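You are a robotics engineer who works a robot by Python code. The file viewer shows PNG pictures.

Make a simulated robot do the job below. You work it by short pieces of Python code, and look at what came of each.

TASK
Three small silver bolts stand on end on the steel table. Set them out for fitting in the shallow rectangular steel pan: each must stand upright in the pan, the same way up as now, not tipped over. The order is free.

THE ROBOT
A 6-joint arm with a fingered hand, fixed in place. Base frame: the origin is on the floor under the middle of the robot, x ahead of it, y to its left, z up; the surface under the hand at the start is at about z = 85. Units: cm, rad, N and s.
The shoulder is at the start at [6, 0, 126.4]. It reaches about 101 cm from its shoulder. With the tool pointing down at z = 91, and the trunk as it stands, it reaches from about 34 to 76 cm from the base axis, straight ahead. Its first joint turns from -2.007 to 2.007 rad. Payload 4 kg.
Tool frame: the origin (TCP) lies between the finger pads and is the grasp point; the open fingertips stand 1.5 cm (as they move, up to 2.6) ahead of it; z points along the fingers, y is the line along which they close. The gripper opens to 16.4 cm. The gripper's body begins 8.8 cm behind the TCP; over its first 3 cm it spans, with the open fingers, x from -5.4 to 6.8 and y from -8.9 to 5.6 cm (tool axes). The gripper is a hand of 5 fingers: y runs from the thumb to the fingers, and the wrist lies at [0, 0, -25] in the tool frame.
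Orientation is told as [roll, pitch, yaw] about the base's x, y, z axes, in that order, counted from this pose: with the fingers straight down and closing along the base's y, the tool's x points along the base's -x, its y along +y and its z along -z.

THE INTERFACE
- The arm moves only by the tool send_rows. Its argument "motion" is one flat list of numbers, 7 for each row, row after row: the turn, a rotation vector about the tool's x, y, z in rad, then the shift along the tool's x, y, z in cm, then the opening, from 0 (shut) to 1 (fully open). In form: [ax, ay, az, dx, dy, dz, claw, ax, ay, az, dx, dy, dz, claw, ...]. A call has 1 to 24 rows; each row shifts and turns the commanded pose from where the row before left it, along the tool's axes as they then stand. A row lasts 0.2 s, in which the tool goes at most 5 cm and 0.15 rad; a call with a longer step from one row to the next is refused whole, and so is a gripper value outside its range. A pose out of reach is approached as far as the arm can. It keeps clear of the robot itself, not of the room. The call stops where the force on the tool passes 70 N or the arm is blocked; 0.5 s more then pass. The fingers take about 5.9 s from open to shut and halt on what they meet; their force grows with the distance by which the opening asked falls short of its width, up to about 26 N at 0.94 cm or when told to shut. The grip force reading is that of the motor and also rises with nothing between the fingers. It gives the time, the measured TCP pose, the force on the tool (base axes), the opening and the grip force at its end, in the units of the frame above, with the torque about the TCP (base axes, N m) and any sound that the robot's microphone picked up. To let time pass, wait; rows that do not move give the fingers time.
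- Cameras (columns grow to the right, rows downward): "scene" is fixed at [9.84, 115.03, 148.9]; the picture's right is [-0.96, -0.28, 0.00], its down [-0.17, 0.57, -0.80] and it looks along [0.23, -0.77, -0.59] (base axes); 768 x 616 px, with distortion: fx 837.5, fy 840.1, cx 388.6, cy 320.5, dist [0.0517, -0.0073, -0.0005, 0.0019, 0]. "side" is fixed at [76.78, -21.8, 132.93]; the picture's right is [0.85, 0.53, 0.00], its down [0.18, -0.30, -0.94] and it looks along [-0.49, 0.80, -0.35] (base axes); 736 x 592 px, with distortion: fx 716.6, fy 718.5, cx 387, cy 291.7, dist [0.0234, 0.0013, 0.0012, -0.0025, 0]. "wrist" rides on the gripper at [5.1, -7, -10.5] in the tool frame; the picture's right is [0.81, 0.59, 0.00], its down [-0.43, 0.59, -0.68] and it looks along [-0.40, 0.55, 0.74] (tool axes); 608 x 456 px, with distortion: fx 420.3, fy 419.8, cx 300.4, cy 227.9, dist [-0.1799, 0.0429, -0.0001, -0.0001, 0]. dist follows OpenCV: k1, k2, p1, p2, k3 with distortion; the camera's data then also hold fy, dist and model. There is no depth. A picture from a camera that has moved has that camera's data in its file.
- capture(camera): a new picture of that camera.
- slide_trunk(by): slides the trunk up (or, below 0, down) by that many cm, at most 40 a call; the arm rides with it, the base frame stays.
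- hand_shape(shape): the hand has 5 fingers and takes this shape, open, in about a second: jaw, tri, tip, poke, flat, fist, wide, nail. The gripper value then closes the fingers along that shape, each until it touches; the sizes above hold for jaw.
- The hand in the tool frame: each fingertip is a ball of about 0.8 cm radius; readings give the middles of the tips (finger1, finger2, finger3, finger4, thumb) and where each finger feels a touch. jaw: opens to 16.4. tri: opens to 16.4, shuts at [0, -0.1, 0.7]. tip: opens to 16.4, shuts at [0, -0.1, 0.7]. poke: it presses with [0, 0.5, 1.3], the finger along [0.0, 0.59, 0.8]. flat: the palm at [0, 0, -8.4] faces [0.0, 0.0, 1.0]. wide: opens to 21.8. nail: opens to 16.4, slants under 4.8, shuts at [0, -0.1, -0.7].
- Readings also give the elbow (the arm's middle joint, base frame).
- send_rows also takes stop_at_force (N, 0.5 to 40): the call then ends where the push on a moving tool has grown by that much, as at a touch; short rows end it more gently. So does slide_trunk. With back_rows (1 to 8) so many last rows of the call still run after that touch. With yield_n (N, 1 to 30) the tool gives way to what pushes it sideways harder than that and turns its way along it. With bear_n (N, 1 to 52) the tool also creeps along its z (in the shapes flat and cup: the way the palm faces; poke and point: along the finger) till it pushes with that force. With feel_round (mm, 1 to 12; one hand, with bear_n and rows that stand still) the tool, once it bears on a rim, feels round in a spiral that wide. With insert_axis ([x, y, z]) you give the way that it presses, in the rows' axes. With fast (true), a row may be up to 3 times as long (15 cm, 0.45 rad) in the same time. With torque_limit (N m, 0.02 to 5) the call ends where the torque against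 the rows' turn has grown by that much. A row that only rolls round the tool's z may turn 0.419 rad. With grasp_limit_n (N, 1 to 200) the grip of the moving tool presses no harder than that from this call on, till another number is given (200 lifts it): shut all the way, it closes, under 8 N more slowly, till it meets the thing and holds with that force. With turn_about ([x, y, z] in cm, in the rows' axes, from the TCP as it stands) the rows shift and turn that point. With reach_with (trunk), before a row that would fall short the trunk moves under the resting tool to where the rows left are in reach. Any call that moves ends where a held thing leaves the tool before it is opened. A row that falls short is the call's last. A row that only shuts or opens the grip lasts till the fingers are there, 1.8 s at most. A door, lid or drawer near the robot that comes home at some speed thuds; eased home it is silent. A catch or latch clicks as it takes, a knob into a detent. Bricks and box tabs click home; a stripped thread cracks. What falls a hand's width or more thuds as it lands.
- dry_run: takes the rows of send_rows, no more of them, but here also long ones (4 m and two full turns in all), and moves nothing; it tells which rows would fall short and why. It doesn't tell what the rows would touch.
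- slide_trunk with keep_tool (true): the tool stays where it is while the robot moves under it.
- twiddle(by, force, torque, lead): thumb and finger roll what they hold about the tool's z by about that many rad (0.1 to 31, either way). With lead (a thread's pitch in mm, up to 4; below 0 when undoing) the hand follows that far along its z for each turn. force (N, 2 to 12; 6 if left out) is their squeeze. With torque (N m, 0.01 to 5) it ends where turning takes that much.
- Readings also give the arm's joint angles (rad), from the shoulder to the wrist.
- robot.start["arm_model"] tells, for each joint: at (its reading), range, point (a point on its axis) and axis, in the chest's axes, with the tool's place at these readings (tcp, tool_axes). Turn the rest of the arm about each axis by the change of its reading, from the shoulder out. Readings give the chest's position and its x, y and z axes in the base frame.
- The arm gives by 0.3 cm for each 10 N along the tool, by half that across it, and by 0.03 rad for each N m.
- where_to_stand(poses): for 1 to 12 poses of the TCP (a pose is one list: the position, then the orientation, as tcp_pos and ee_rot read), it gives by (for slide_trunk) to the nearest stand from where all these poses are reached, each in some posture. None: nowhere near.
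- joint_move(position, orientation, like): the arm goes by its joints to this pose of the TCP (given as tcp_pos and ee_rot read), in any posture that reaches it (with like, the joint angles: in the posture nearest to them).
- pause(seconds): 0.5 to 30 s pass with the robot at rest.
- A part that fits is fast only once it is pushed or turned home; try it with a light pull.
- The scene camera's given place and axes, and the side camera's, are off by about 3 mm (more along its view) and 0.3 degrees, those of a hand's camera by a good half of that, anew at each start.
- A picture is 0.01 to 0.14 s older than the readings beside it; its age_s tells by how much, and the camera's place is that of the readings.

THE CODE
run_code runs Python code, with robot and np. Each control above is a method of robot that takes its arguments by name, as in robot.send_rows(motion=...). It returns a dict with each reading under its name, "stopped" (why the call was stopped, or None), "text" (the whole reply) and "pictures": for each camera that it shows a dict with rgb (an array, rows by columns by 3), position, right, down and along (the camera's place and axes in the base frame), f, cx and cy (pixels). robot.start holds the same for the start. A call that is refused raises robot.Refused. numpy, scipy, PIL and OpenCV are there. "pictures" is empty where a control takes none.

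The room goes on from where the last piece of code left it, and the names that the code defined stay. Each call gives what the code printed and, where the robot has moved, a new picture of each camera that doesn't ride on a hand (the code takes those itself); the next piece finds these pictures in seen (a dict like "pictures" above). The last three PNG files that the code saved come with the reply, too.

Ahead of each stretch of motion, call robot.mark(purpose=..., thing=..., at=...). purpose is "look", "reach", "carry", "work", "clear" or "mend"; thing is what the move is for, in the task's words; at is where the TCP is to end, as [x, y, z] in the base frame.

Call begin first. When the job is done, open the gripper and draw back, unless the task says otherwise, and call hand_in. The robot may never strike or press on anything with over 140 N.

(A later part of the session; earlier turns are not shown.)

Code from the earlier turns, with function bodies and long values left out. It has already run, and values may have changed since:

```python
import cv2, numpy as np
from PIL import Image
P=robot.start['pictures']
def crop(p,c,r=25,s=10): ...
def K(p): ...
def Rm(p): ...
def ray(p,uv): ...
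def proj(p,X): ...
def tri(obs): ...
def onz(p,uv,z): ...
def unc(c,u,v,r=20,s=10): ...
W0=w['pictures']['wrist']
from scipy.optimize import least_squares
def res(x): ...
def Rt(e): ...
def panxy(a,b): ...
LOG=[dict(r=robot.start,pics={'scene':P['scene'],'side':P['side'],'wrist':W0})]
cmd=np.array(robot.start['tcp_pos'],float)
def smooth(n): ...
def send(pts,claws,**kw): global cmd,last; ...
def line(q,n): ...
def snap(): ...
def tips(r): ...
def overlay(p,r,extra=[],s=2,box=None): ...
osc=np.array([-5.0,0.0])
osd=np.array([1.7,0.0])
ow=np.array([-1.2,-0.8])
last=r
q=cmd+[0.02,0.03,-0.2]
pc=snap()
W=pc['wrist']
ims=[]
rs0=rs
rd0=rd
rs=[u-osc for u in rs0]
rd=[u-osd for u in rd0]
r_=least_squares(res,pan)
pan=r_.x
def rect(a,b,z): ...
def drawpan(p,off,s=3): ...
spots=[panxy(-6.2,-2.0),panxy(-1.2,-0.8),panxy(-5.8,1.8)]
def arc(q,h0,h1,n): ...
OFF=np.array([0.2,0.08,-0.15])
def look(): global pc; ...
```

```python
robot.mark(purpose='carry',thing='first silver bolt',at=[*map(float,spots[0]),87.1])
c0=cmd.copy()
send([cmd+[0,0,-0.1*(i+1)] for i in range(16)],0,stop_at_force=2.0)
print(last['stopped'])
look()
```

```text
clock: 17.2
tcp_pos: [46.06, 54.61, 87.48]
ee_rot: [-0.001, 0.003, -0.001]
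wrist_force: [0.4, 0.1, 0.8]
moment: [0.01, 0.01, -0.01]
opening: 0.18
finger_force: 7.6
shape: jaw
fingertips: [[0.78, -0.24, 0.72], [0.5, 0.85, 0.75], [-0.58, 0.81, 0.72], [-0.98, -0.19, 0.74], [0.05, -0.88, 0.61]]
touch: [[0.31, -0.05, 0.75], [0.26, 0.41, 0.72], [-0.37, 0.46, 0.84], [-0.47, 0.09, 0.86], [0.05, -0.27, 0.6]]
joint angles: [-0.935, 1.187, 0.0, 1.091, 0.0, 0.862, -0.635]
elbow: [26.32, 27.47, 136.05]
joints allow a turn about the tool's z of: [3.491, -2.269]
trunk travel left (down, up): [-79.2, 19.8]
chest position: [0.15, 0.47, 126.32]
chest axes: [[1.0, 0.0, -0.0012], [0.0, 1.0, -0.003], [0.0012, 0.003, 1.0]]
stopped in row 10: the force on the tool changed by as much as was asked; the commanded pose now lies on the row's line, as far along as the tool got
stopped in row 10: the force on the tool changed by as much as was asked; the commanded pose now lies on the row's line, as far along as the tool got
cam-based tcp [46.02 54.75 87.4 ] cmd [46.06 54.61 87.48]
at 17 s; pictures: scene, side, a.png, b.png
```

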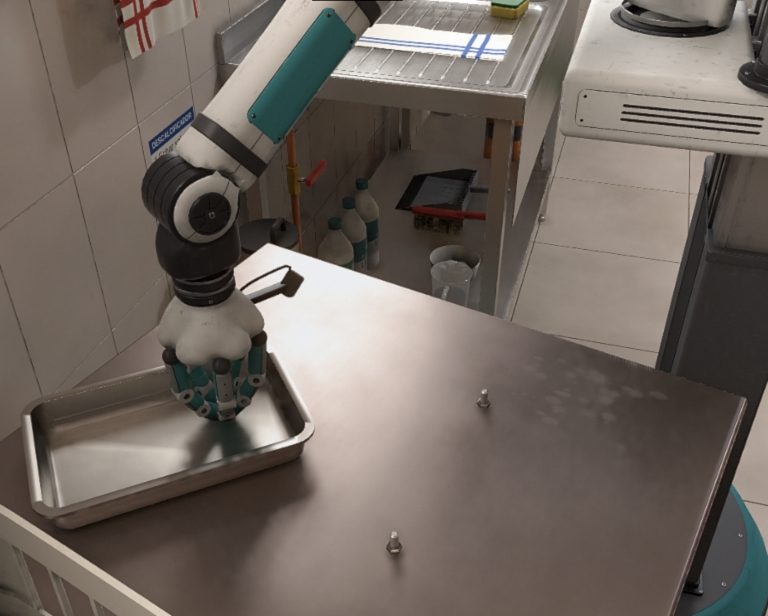

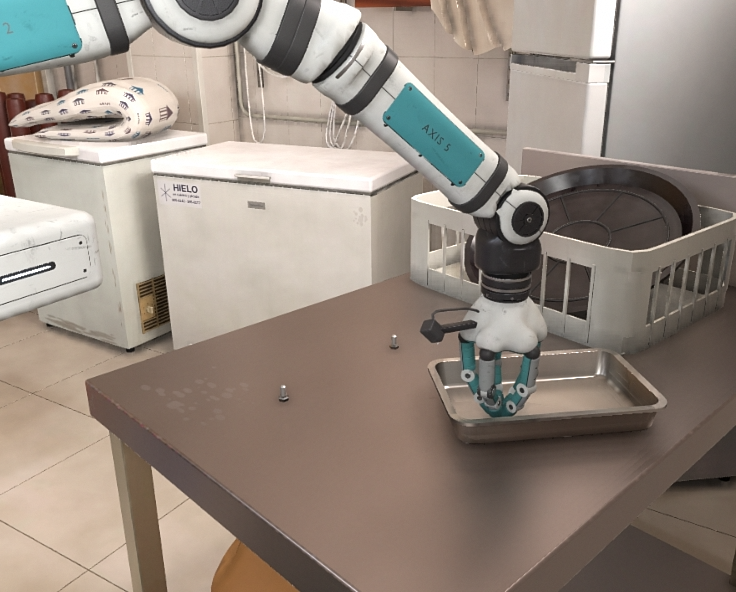

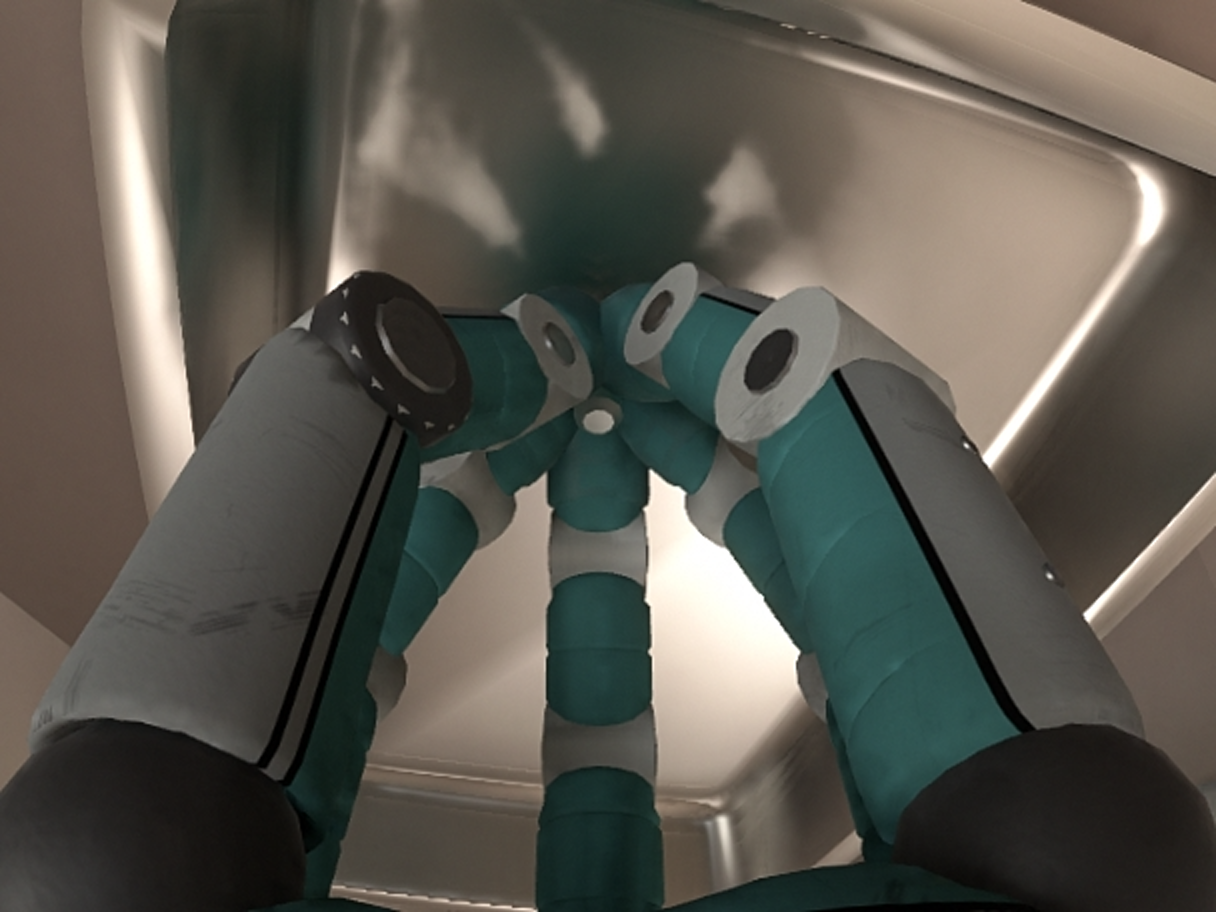

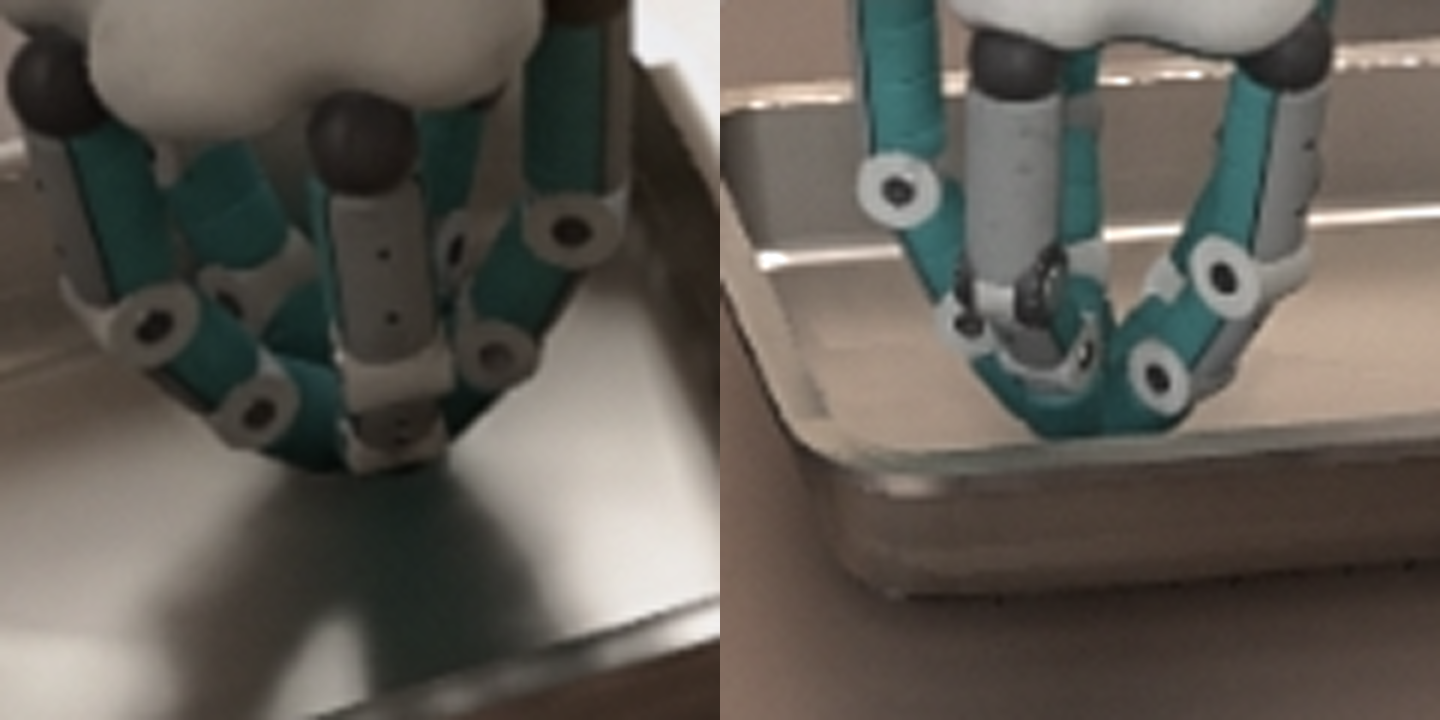

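```python
cmd=np.array([c0[0],c0[1],87.33])
r=robot.pause(seconds=0.5);print(r['mean force'],r['tcp_pos'])
```

```text
[-0.35, -0.14, 1.43] [46.07, 54.61, 87.48]
at 18 s; pictures: scene, side
```

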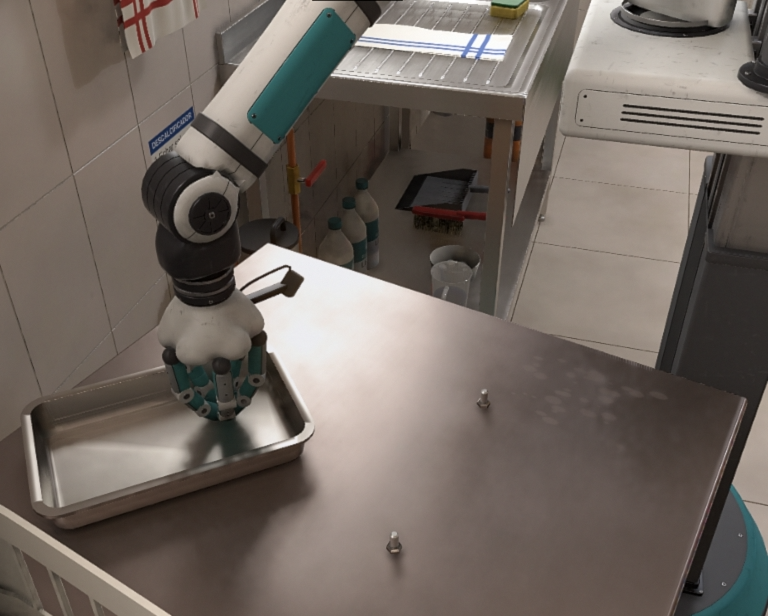

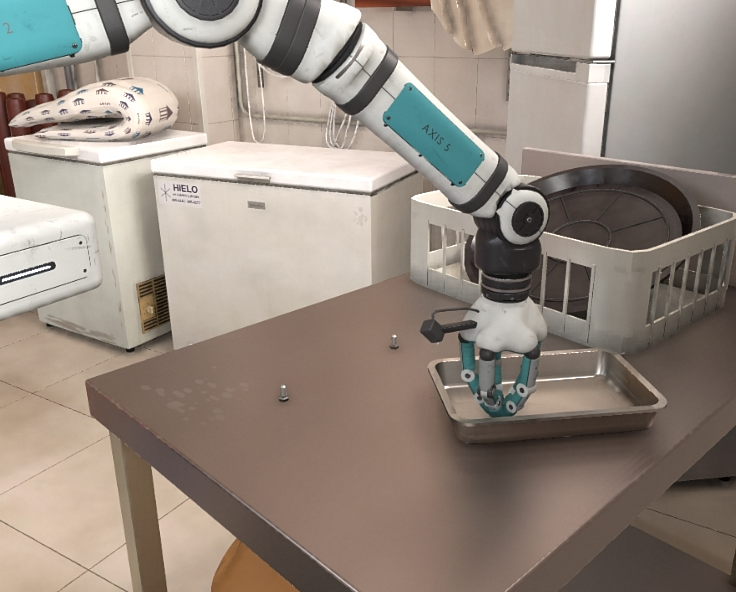

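```python
robot.mark(purpose='clear',thing='first silver bolt',at=[46.06,54.61,87.48])
send([cmd.copy()]*2,0.14)
look()
```

```text
clock: 19.2
tcp_pos: [46.07, 54.61, 87.44]
ee_rot: [-0.001, 0.003, -0.001]
wrist_force: [0.1, 1.1, 1.0]
mean force: [-0.19, -0.02, 0.48]
moment: [-0.02, 0.02, 0.0]
opening: 2.32
finger_force: 0.1
shape: jaw
fingertips: [[1.87, -0.63, 0.73], [1.22, 1.61, 0.67], [-1.22, 1.56, 0.56], [-1.92, -0.66, 0.7], [-0.01, -2.06, 0.72]]
joint angles: [-0.935, 1.187, 0.0, 1.091, 0.0, 0.862, -0.635]
elbow: [26.32, 27.47, 136.05]
joints allow a turn about the tool's z of: [3.491, -2.269]
trunk travel left (down, up): [-79.2, 19.8]
chest position: [0.16, 0.48, 126.31]
chest axes: [[1.0, 0.0, -0.0013], [0.0, 1.0, -0.0031], [0.0013, 0.0031, 1.0]]
cam-based tcp [46.02 54.75 87.36] cmd [46.25 54.68 87.33]
at 19 s; pictures: scene, side, a.png, b.png
```

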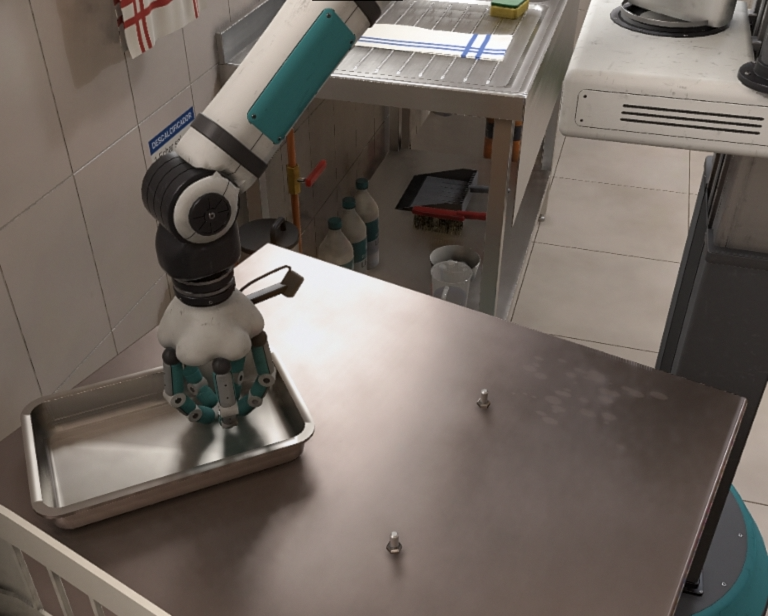

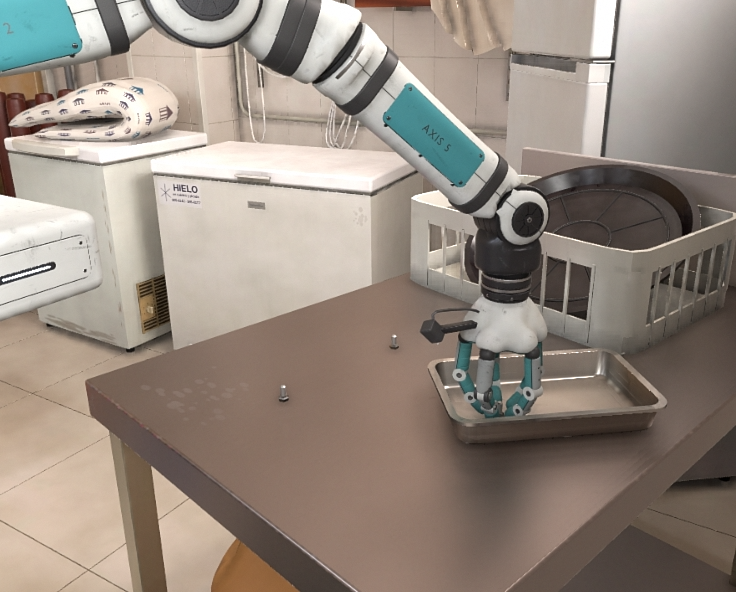

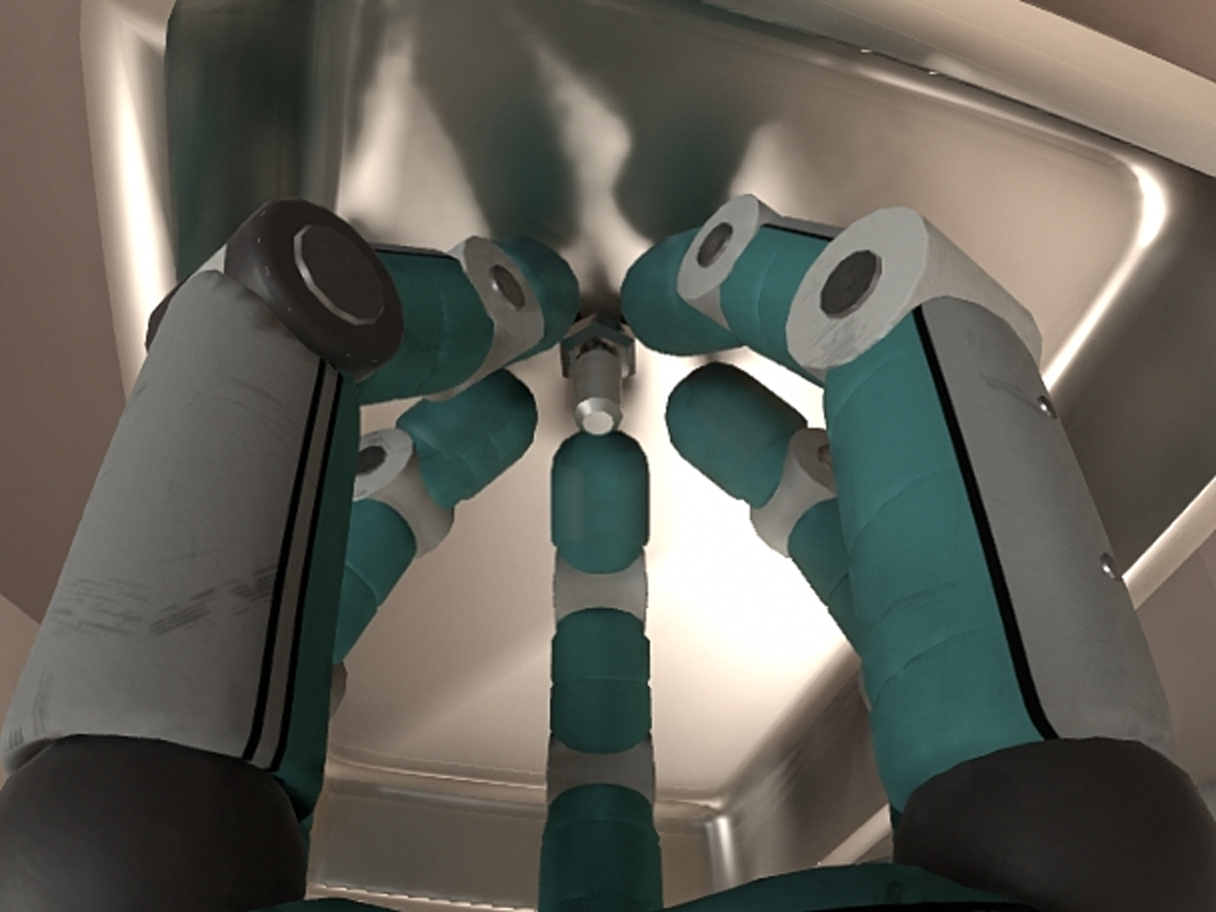

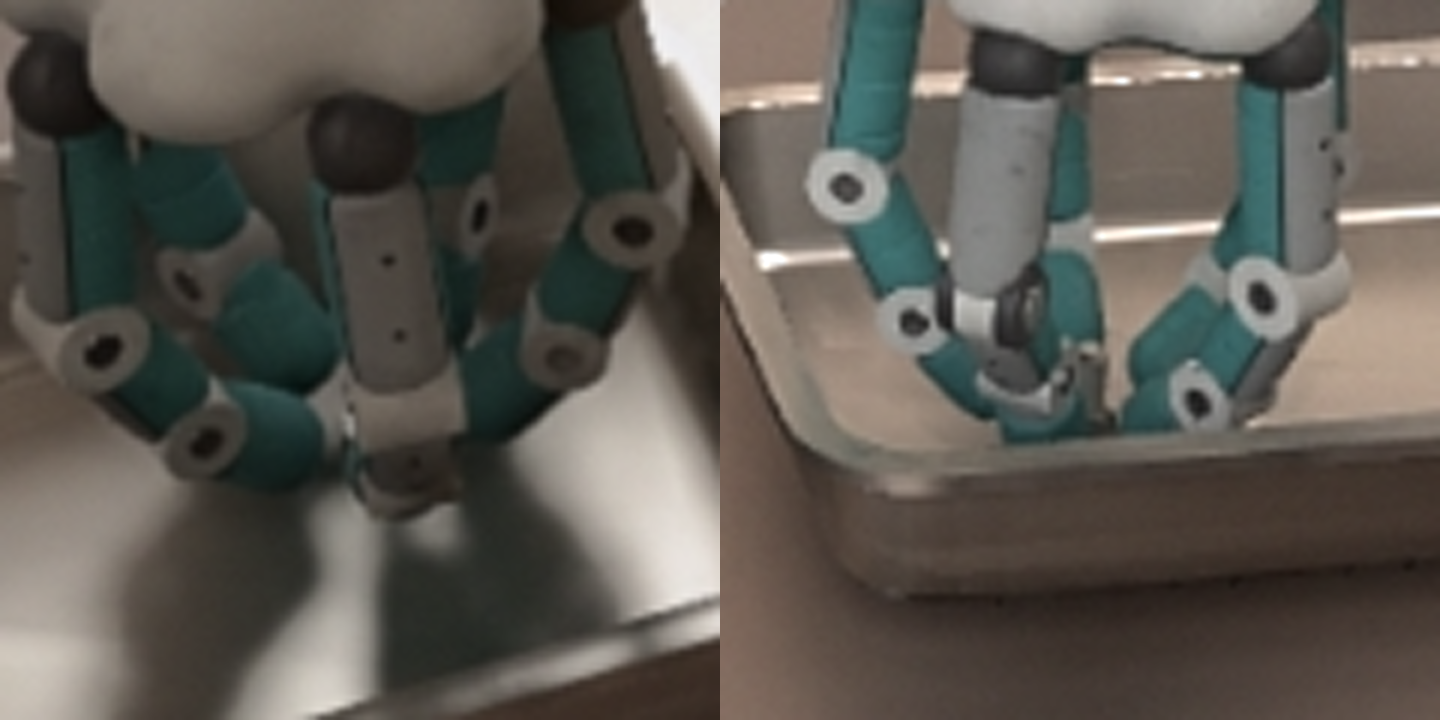

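```python
def hop(q,zu,zd,h,n):
    P0=cmd.copy();P3=np.array(q,float);A=np.r_[P0[:2],zu];B=np.r_[P3[:2],zd]
    t=np.linspace(0,1,200)[:,None]
    path=np.vstack([P0+(A-P0)*t,(1-t)**3*A+3*(1-t)**2*t*(A+[0,0,h])+3*(1-t)*t*t*(B+[0,0,h])+t**3*B,B+(P3-B)*t])
    s=np.r_[0,np.cumsum(np.linalg.norm(np.diff(path,axis=0)*[1,1,1.6],axis=1)+1e-9)]
    return [np.array([np.interp(u*s[-1],s,path[:,k]) for k in range(3)]) for u in smooth(n)]
B1=np.array([19.05,44.36])
pts=hop(np.r_[B1,89.6]+OFF,90.6,90,6,20);print(np.linalg.norm(np.diff([cmd]+pts,axis=0),axis=1).max())
robot.mark(purpose='reach',thing='second silver bolt',at=[19.05,44.36,87.05])
send(pts,0.14)
look()
```

```text
3.090920058751065
clock: 23.7
tcp_pos: [18.92, 44.45, 89.54]
ee_rot: [-0.001, 0.001, -0.001]
wrist_force: [0.7, 0.5, 1.1]
moment: [0.05, -0.01, -0.02]
opening: 2.32
finger_force: 0.0
shape: jaw
fingertips: [[1.87, -0.63, 0.73], [1.22, 1.61, 0.67], [-1.22, 1.56, 0.56], [-1.92, -0.66, 0.7], [-0.01, -2.06, 0.72]]
joint angles: [-1.285, 0.724, 0.0, 2.007, 0.002, 0.41, -0.286]
elbow: [13.28, 25.12, 149.9]
joints allow a turn about the tool's z of: [3.316, -2.618]
trunk travel left (down, up): [-79.2, 19.8]
chest position: [0.09, 0.3, 126.51]
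chest axes: [[1.0, 0.0, -0.0002], [0.0, 1.0, -0.0027], [0.0002, 0.0027, 1.0]]
cam-based tcp [19.05 44.51 89.58] cmd [19.25 44.44 89.45]
at 24 s; pictures: scene, side, a.png, b.png
```

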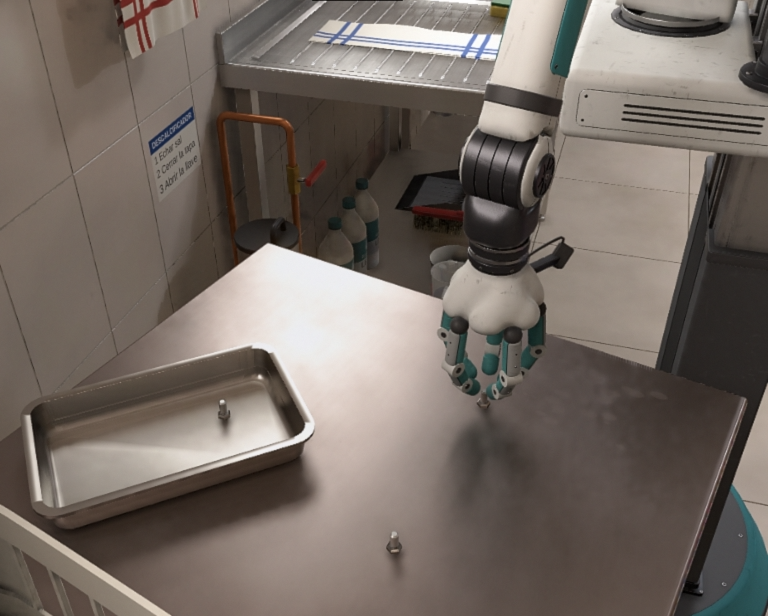

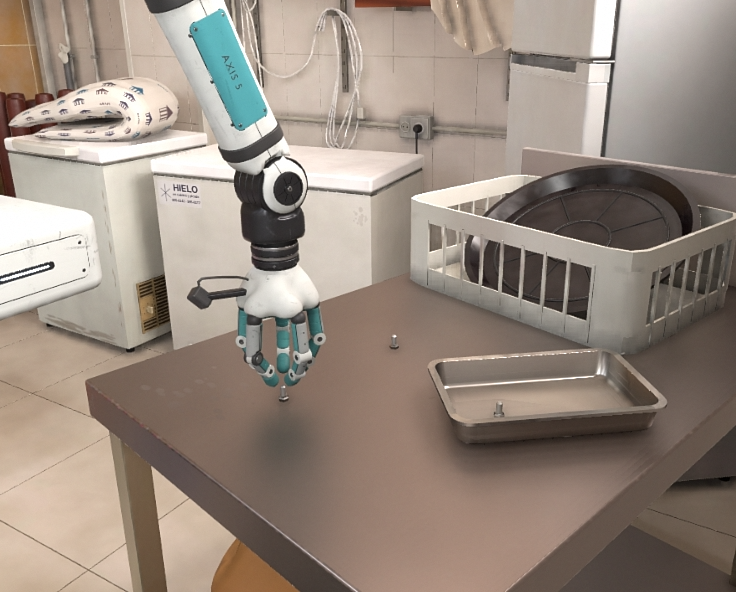

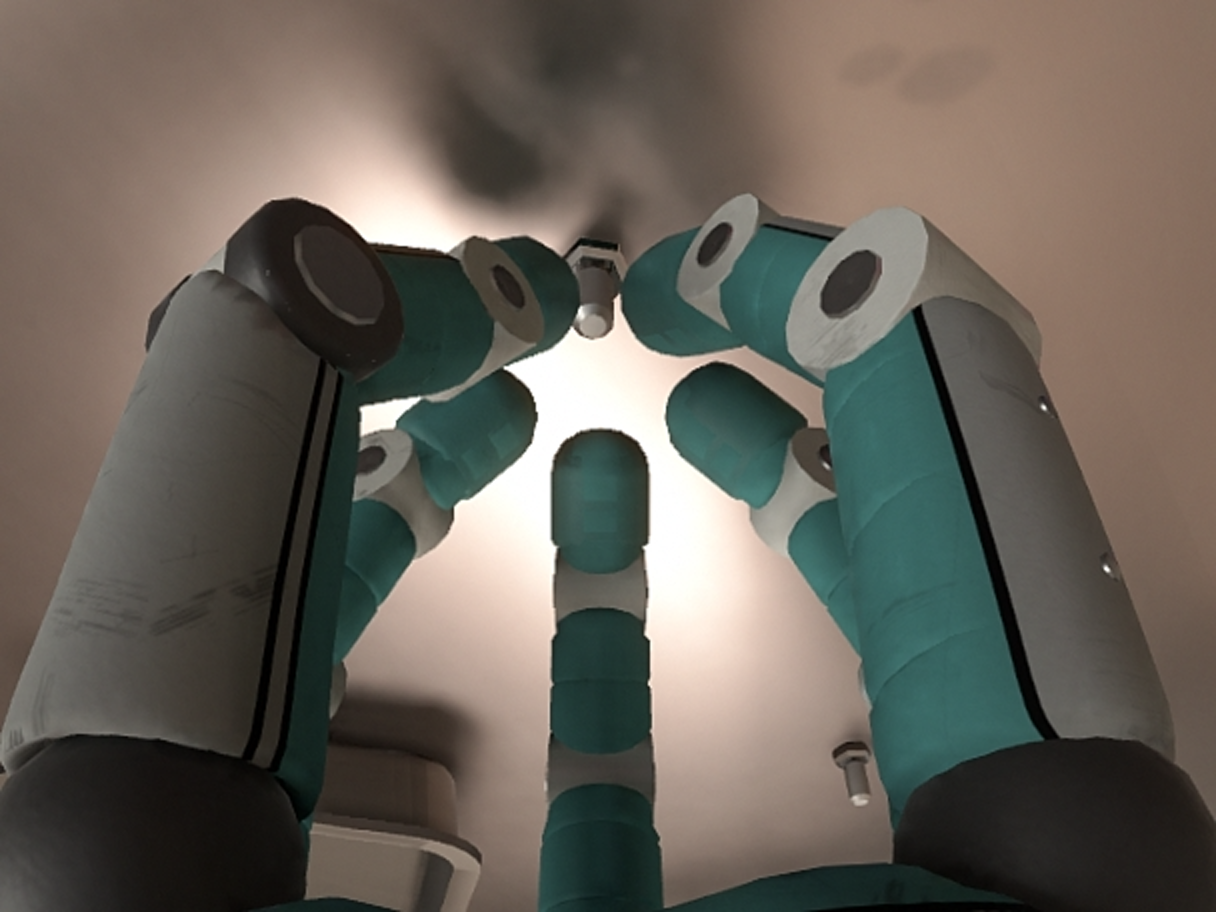

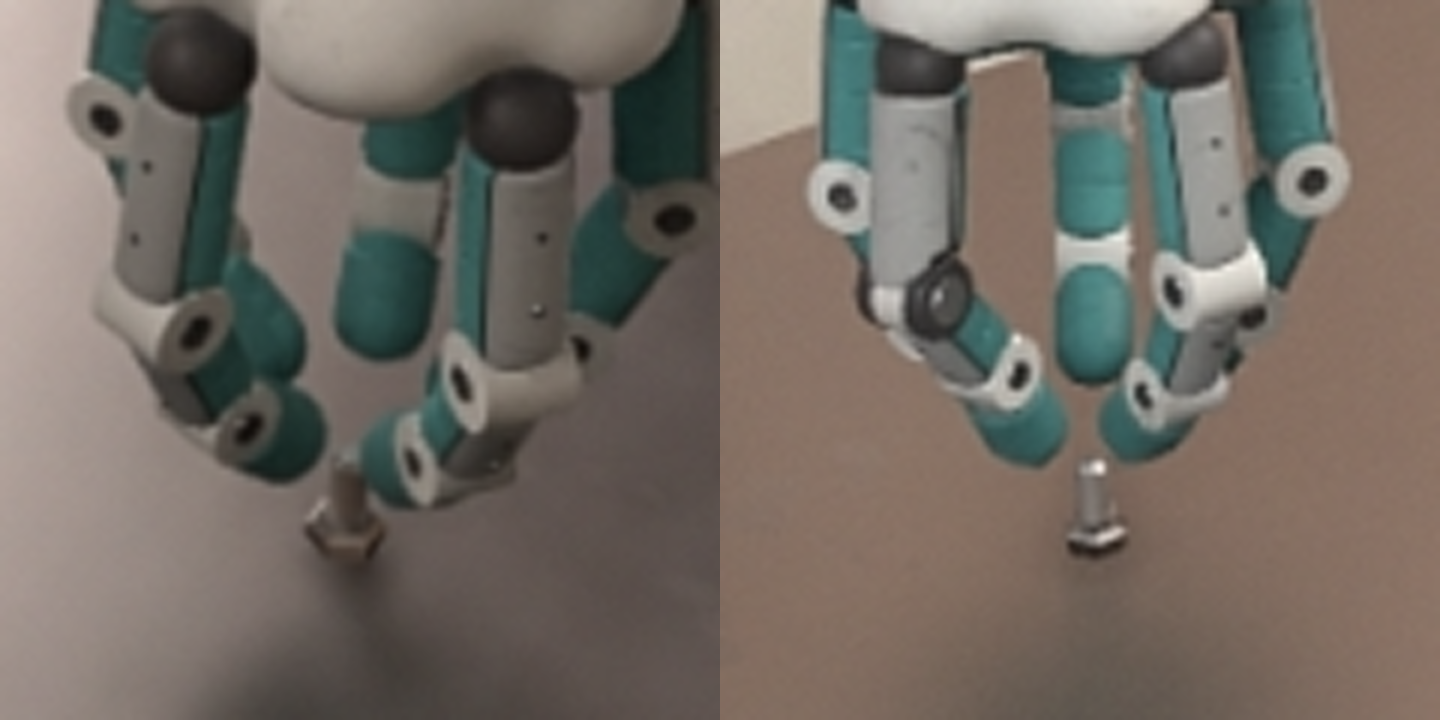

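```python
def offs(uv,dz):
    W=pc['wrist']
    _,d0=ray(W,np.array([298.9,210.0])-ow);_,d=ray(W,np.array(uv)-ow)
    return (d*(10.5+dz)/-d[2]-d0*(10.5-0.28)/-d0[2])[:2]
print(offs((296.3,162.8),2.32))
print(onz(pc['wrist'],np.array([430.5,400])-ow,87.35))
Image.fromarray(np.hstack([crop(pc['wrist'],(298,160),30,10),crop(LOG[-3]['pics']['wrist'],(298,210),30,10)])).save('a.png')
```

```text
[ 0.05 -0.11]
[23.07 66.02 87.35]
at 24 s; pictures: a.png
```

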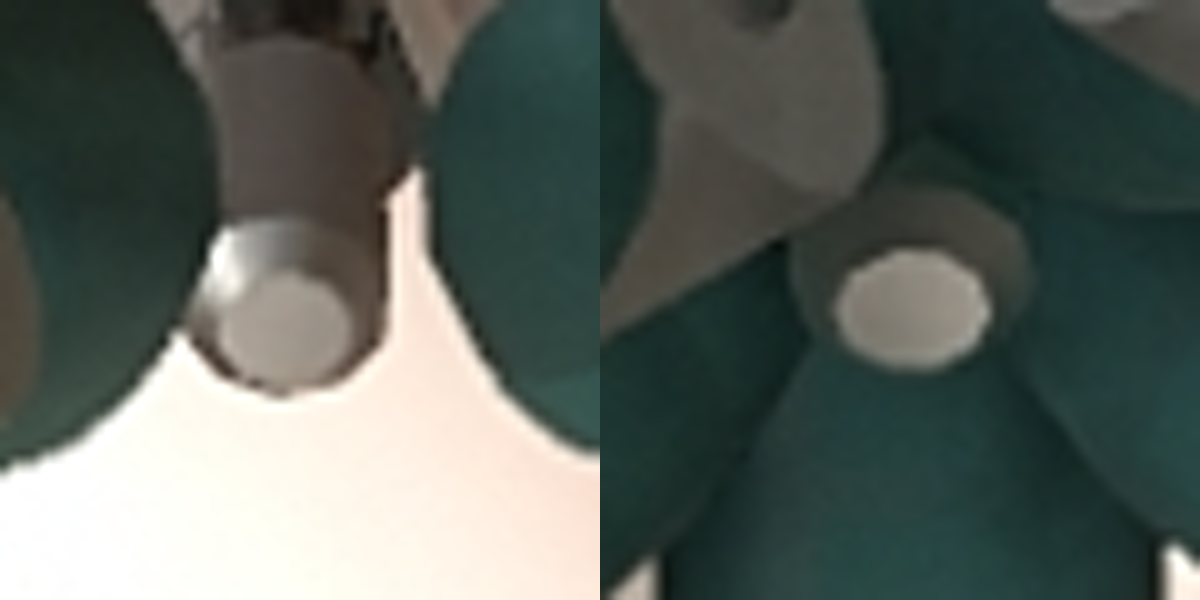

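```python
robot.mark(purpose='reach',thing='second silver bolt',at=[19.05,44.36,87.0])
q=np.r_[cmd[:2]+[0.05,-0.11],86.85]
send(line(q,6)+[q]*5,[0.14]*7+[0]*4,grasp_limit_n=8)
look()
```

```text
clock: 27.4
tcp_pos: [19.03, 44.12, 87.03]
ee_rot: [-0.001, 0.001, -0.001]
wrist_force: [-0.7, 0.5, 0.0]
mean force: [0.07, 0.04, 0.36]
moment: [0.01, -0.02, -0.01]
opening: 0.0
finger_force: 7.1
shape: jaw
fingertips: [[0.87, -0.22, 0.76], [0.71, 0.76, 0.71], [-0.41, 0.88, 0.7], [-0.75, -0.41, 0.75], [-0.04, -0.77, 0.74]]
touch: [[0.5, -0.11, 0.85], [0.24, 0.37, 0.7], [-0.23, 0.53, 0.93], [-0.42, -0.04, 0.92], [0.02, -0.34, 0.74]]
joint angles: [-1.281, 0.785, 0.0, 1.988, 0.002, 0.367, -0.29]
elbow: [13.62, 26.55, 148.7]
joints allow a turn about the tool's z of: [3.316, -2.618]
trunk travel left (down, up): [-79.2, 19.8]
chest position: [0.09, 0.31, 126.51]
chest axes: [[1.0, 0.0, -0.0002], [0.0, 1.0, -0.0028], [0.0002, 0.0028, 1.0]]
cam-based tcp [18.98 44.38 87.02] cmd [19.3  44.33 86.85]
at 27 s; pictures: scene, side, a.png, b.png
```

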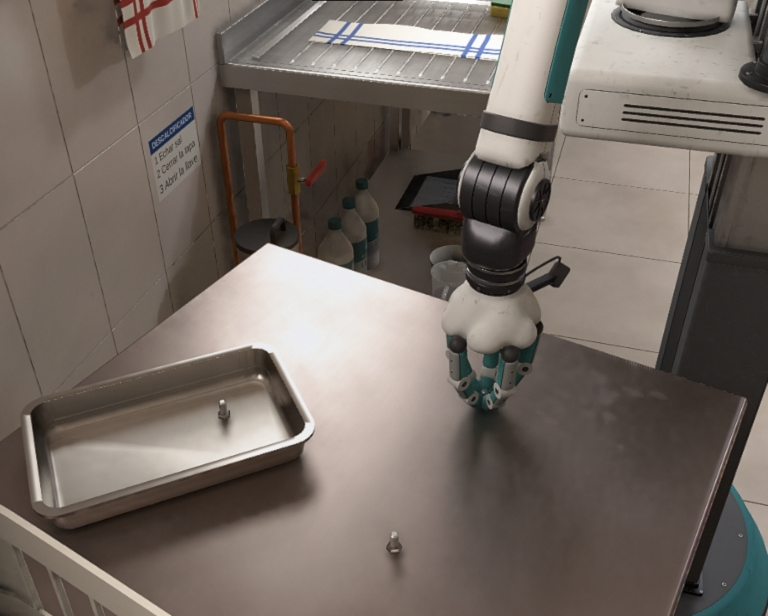

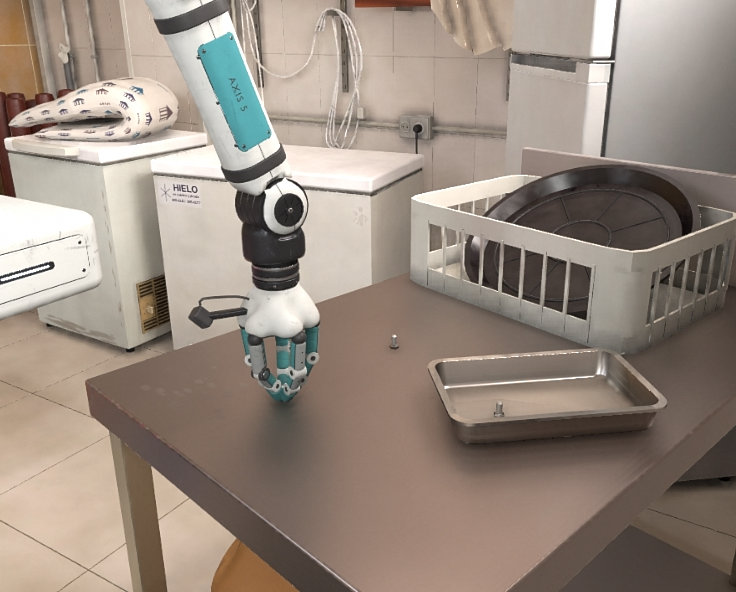

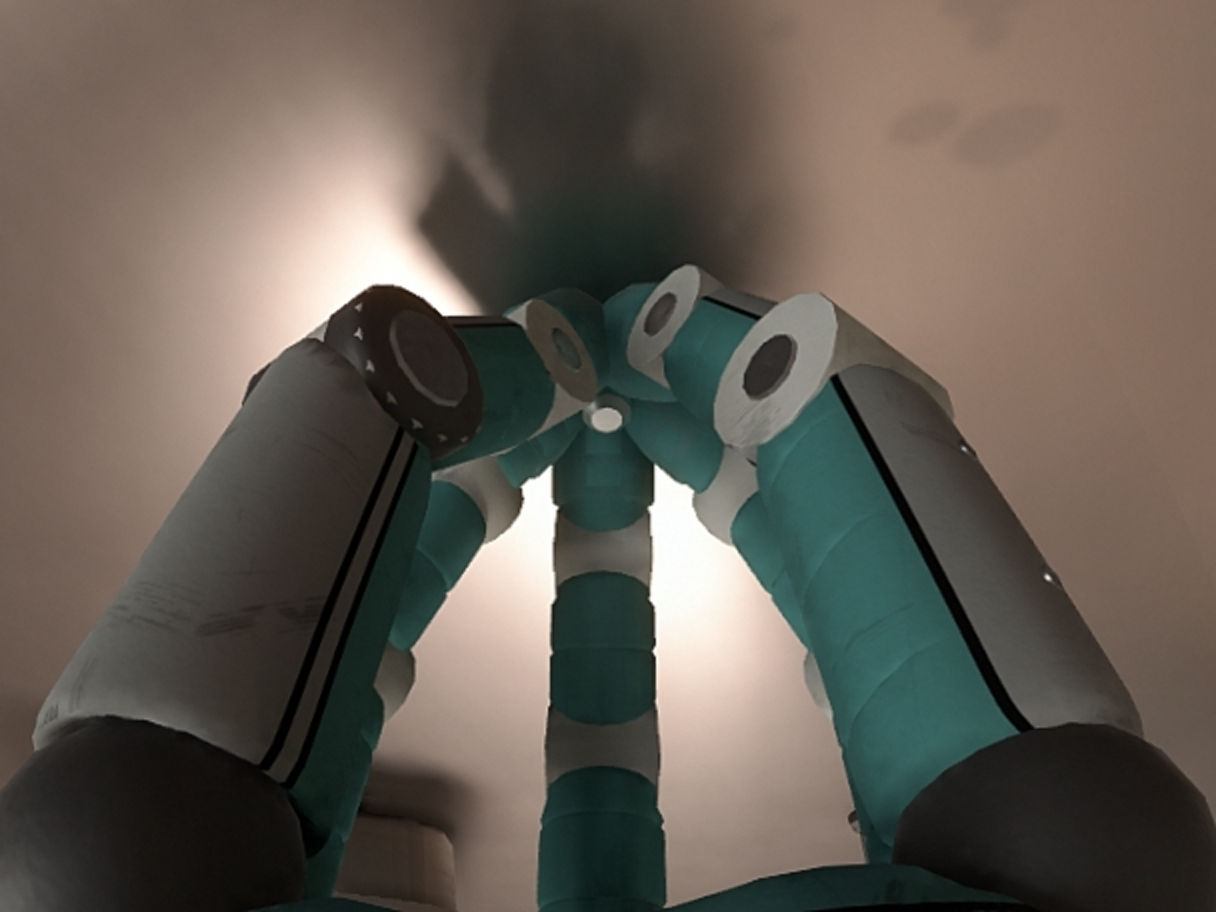

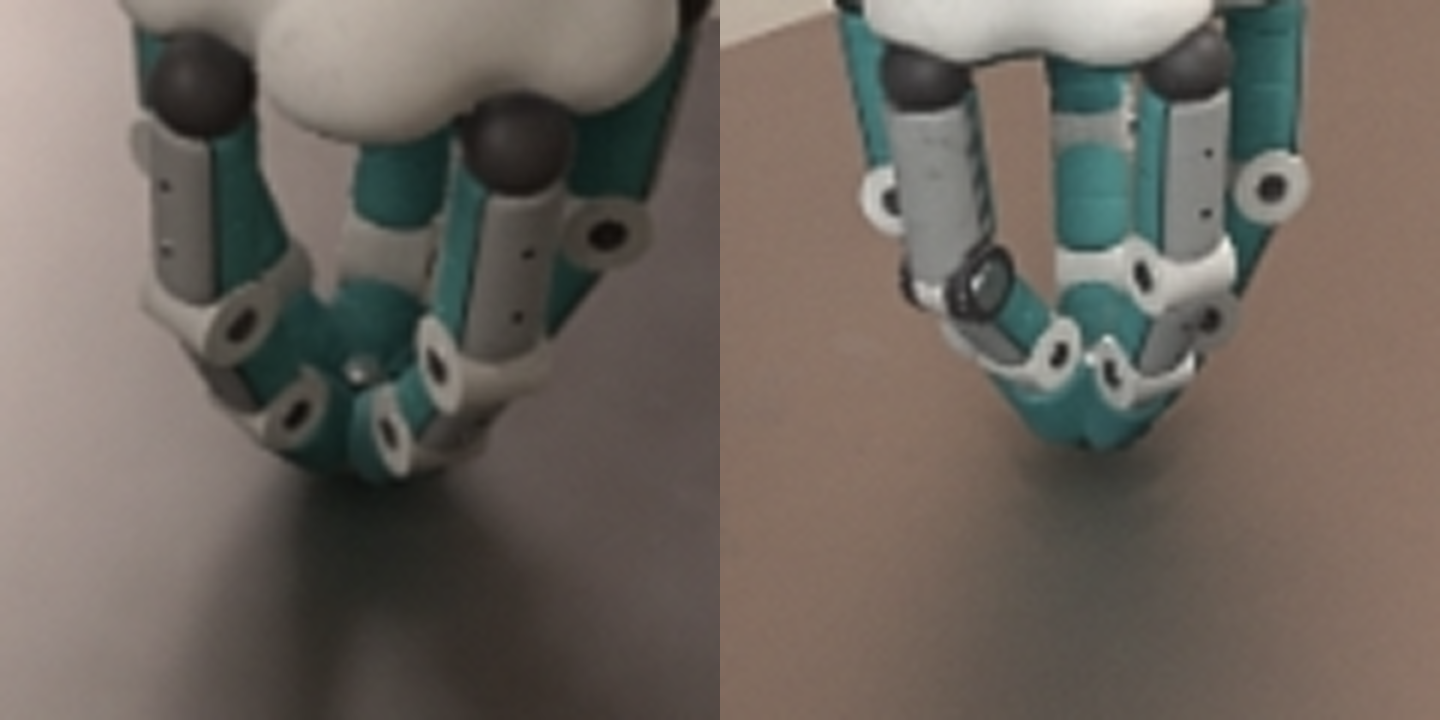

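```python
robot.mark(purpose='carry',thing='second silver bolt',at=[*map(float,spots[1]),87.5])
pts=hop(np.r_[spots[1],88.2]+OFF,88.5,91,6.5,22)
send(pts,0)
assert not last['stopped'] and len(last.get('touch',[]))>=3
pre=snap()
c0=cmd.copy()
send([cmd+[0,0,-0.1*(i+1)] for i in range(12)],0,stop_at_force=2.0)
if last['stopped']: cmd=np.array([c0[0],c0[1],last['tcp_pos'][2]-0.15])
look()
```

```text
clock: 32.9
tcp_pos: [49.18, 58.66, 88.32]
ee_rot: [-0.001, 0.003, -0.001]
wrist_force: [-0.9, 0.3, -0.2]
moment: [-0.03, 0.0, 0.02]
opening: 0.0
finger_force: 8.0
shape: jaw
fingertips: [[1.03, -0.19, 0.87], [0.63, 0.93, 0.64], [-0.41, 0.88, 0.7], [-0.81, -0.24, 0.71], [-0.04, -0.77, 0.74]]
touch: [-, [0.38, 0.43, 0.62], [-0.31, 0.49, 0.86], [-0.49, 0.1, 0.84], [0.17, -0.41, 0.73]]
joint angles: [-0.935, 1.358, 0.0, 0.724, 0.0, 1.058, -0.635]
elbow: [26.78, 28.5, 129.95]
joints allow a turn about the tool's z of: [3.491, -2.269]
trunk travel left (down, up): [-79.2, 19.8]
chest position: [0.05, 0.38, 126.41]
chest axes: [[1.0, 0.0, -0.0014], [0.0, 1.0, -0.0032], [0.0014, 0.0032, 1.0]]
clock: 35.4
tcp_pos: [48.99, 58.77, 87.47]
ee_rot: [-0.001, 0.003, -0.001]
wrist_force: [0.1, 0.3, 1.5]
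moment: [0.0, -0.02, -0.01]
opening: 0.0
finger_force: 8.3
shape: jaw
fingertips: [[1.03, -0.19, 0.87], [0.63, 0.93, 0.64], [-0.59, 0.67, 0.7], [-0.81, -0.24, 0.71], [-0.04, -0.77, 0.74]]
touch: [[0.62, -0.1, 0.94], [0.33, 0.41, 0.73], [-0.23, 0.42, 0.89], [-0.28, -0.12, 0.83], [0.2, -0.38, 0.71]]
joint angles: [-0.937, 1.381, 0.0, 0.705, 0.0, 1.056, -0.634]
elbow: [26.81, 28.39, 129.29]
joints allow a turn about the tool's z of: [3.491, -2.269]
trunk travel left (down, up): [-79.2, 19.8]
chest position: [0.04, 0.38, 126.41]
chest axes: [[1.0, 0.0, -0.0013], [0.0, 1.0, -0.0031], [0.0013, 0.0031, 1.0]]
stopped in row 10: the force on the tool changed by as much as was asked; the commanded pose now lies on the row's line, as far along as the tool got
cam-based tcp [49.04 58.85 87.45] cmd [49.28 58.84 87.32]
at 35 s; pictures: scene, side, a.png, b.png
```

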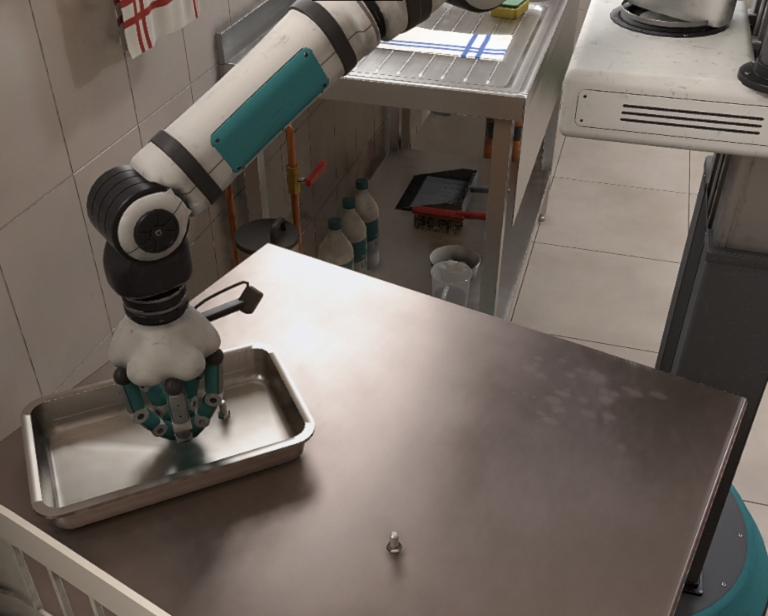

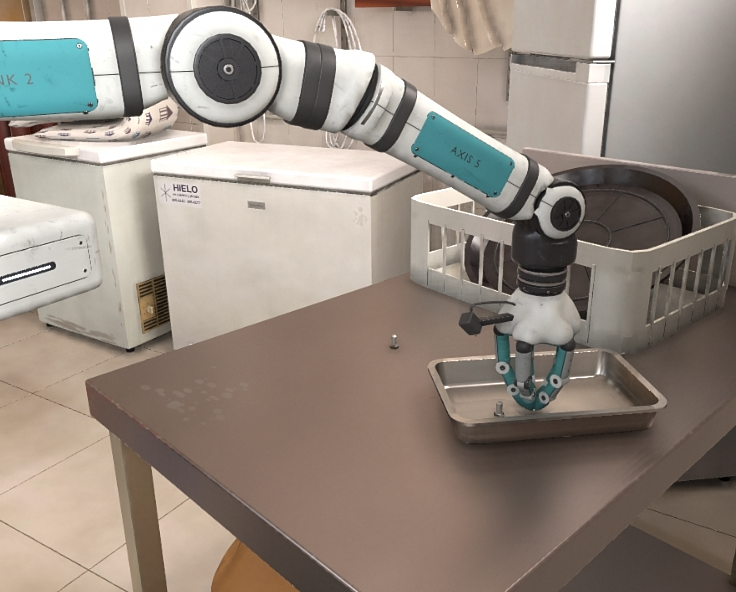

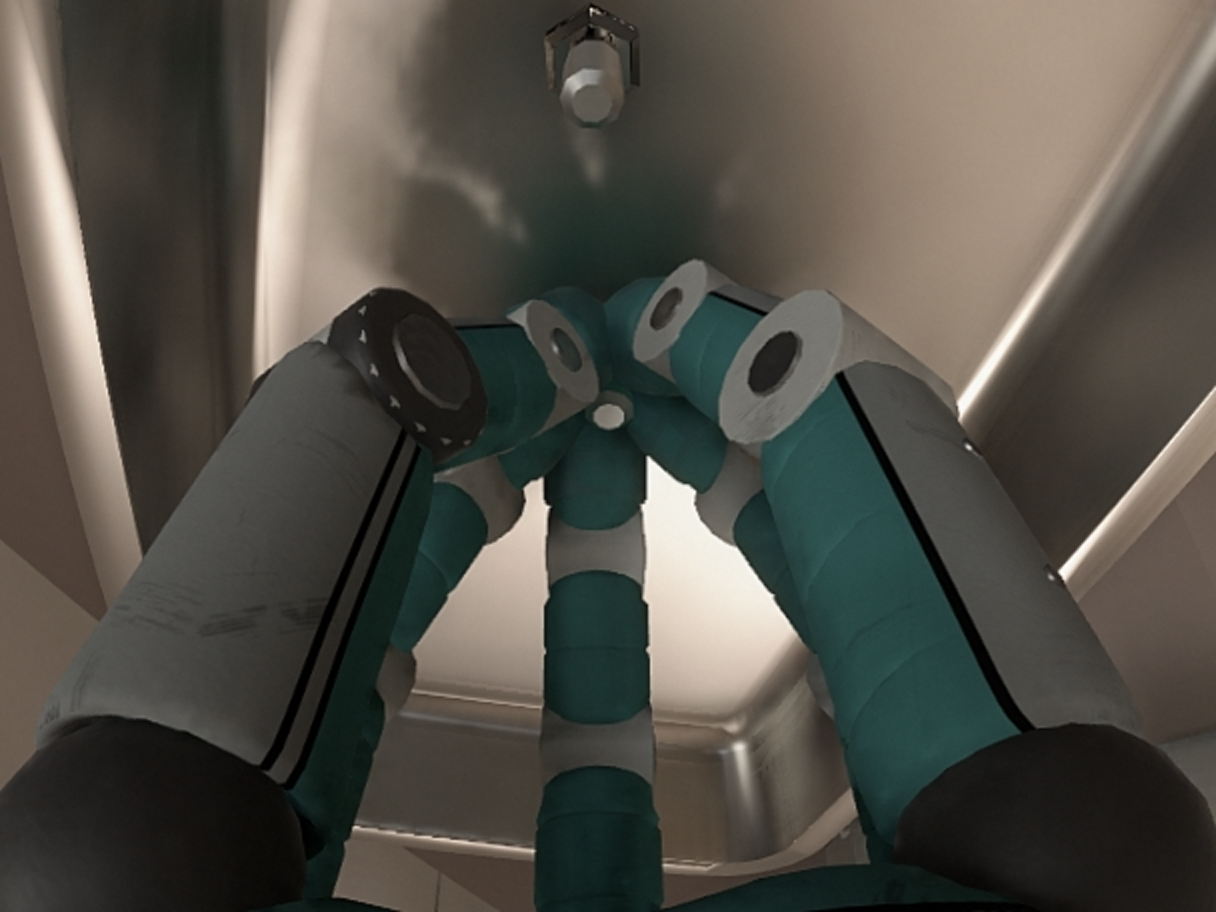

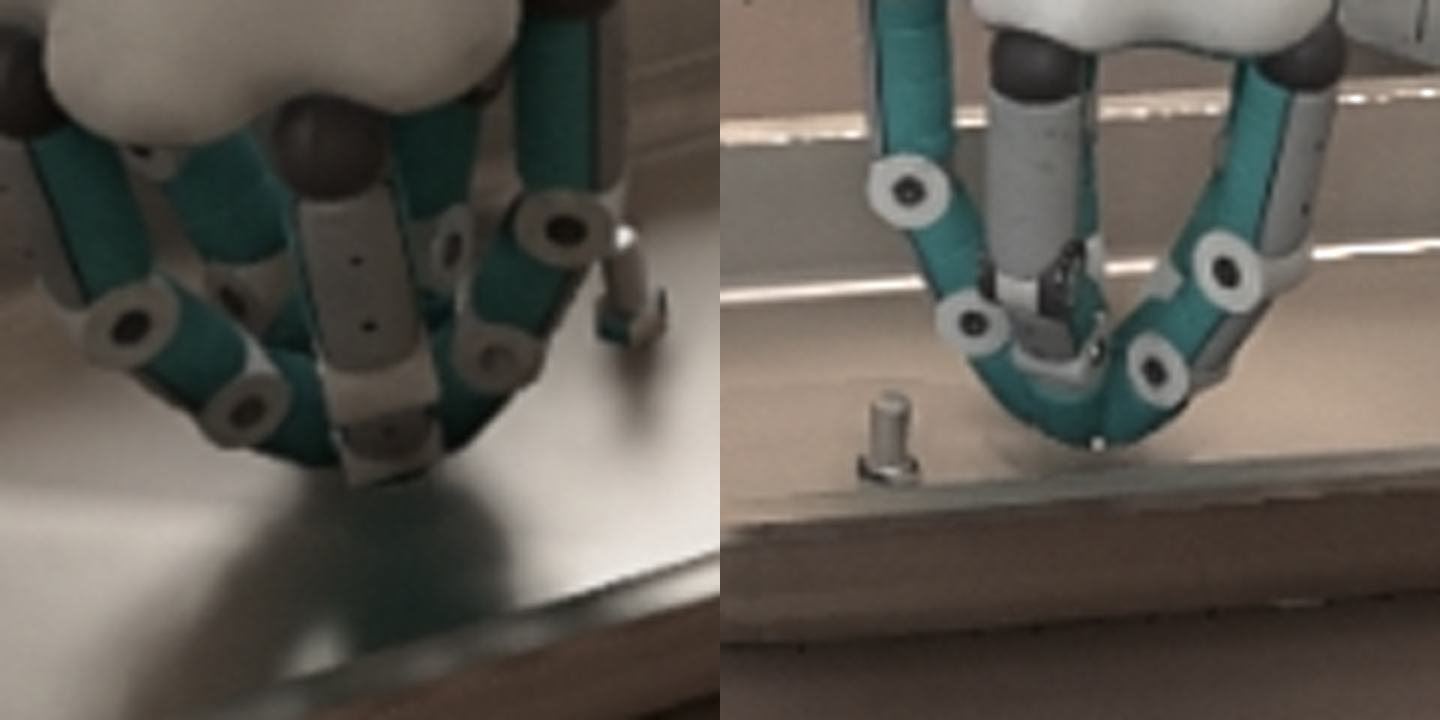

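```python
robot.mark(purpose='clear',thing='second silver bolt',at=[49.0,58.8,87.47])
send([cmd.copy()]*2,0.14)
look()
```

```text
clock: 37.0
tcp_pos: [49.11, 58.69, 87.5]
ee_rot: [-0.001, 0.003, -0.001]
wrist_force: [0.5, 0.6, -0.1]
mean force: [0.33, 0.07, 0.66]
moment: [0.04, 0.01, 0.0]
opening: 2.28
finger_force: 0.1
shape: jaw
fingertips: [[1.94, -0.62, 0.67], [1.02, 1.56, 0.73], [-1.03, 1.73, 0.63], [-1.78, -0.57, 0.68], [-0.01, -1.98, 0.7]]
joint angles: [-0.937, 1.382, 0.0, 0.702, 0.0, 1.058, -0.634]
elbow: [27.06, 28.61, 128.91]
joints allow a turn about the tool's z of: [3.491, -2.269]
trunk travel left (down, up): [-79.2, 19.8]
chest position: [0.04, 0.39, 126.41]
chest axes: [[1.0, 0.0, -0.0014], [0.0, 1.0, -0.0032], [0.0014, 0.0032, 1.0]]
cam-based tcp [49.   58.88 87.3 ] cmd [49.28 58.84 87.32]
at 37 s; pictures: scene, side, a.png, b.png
```

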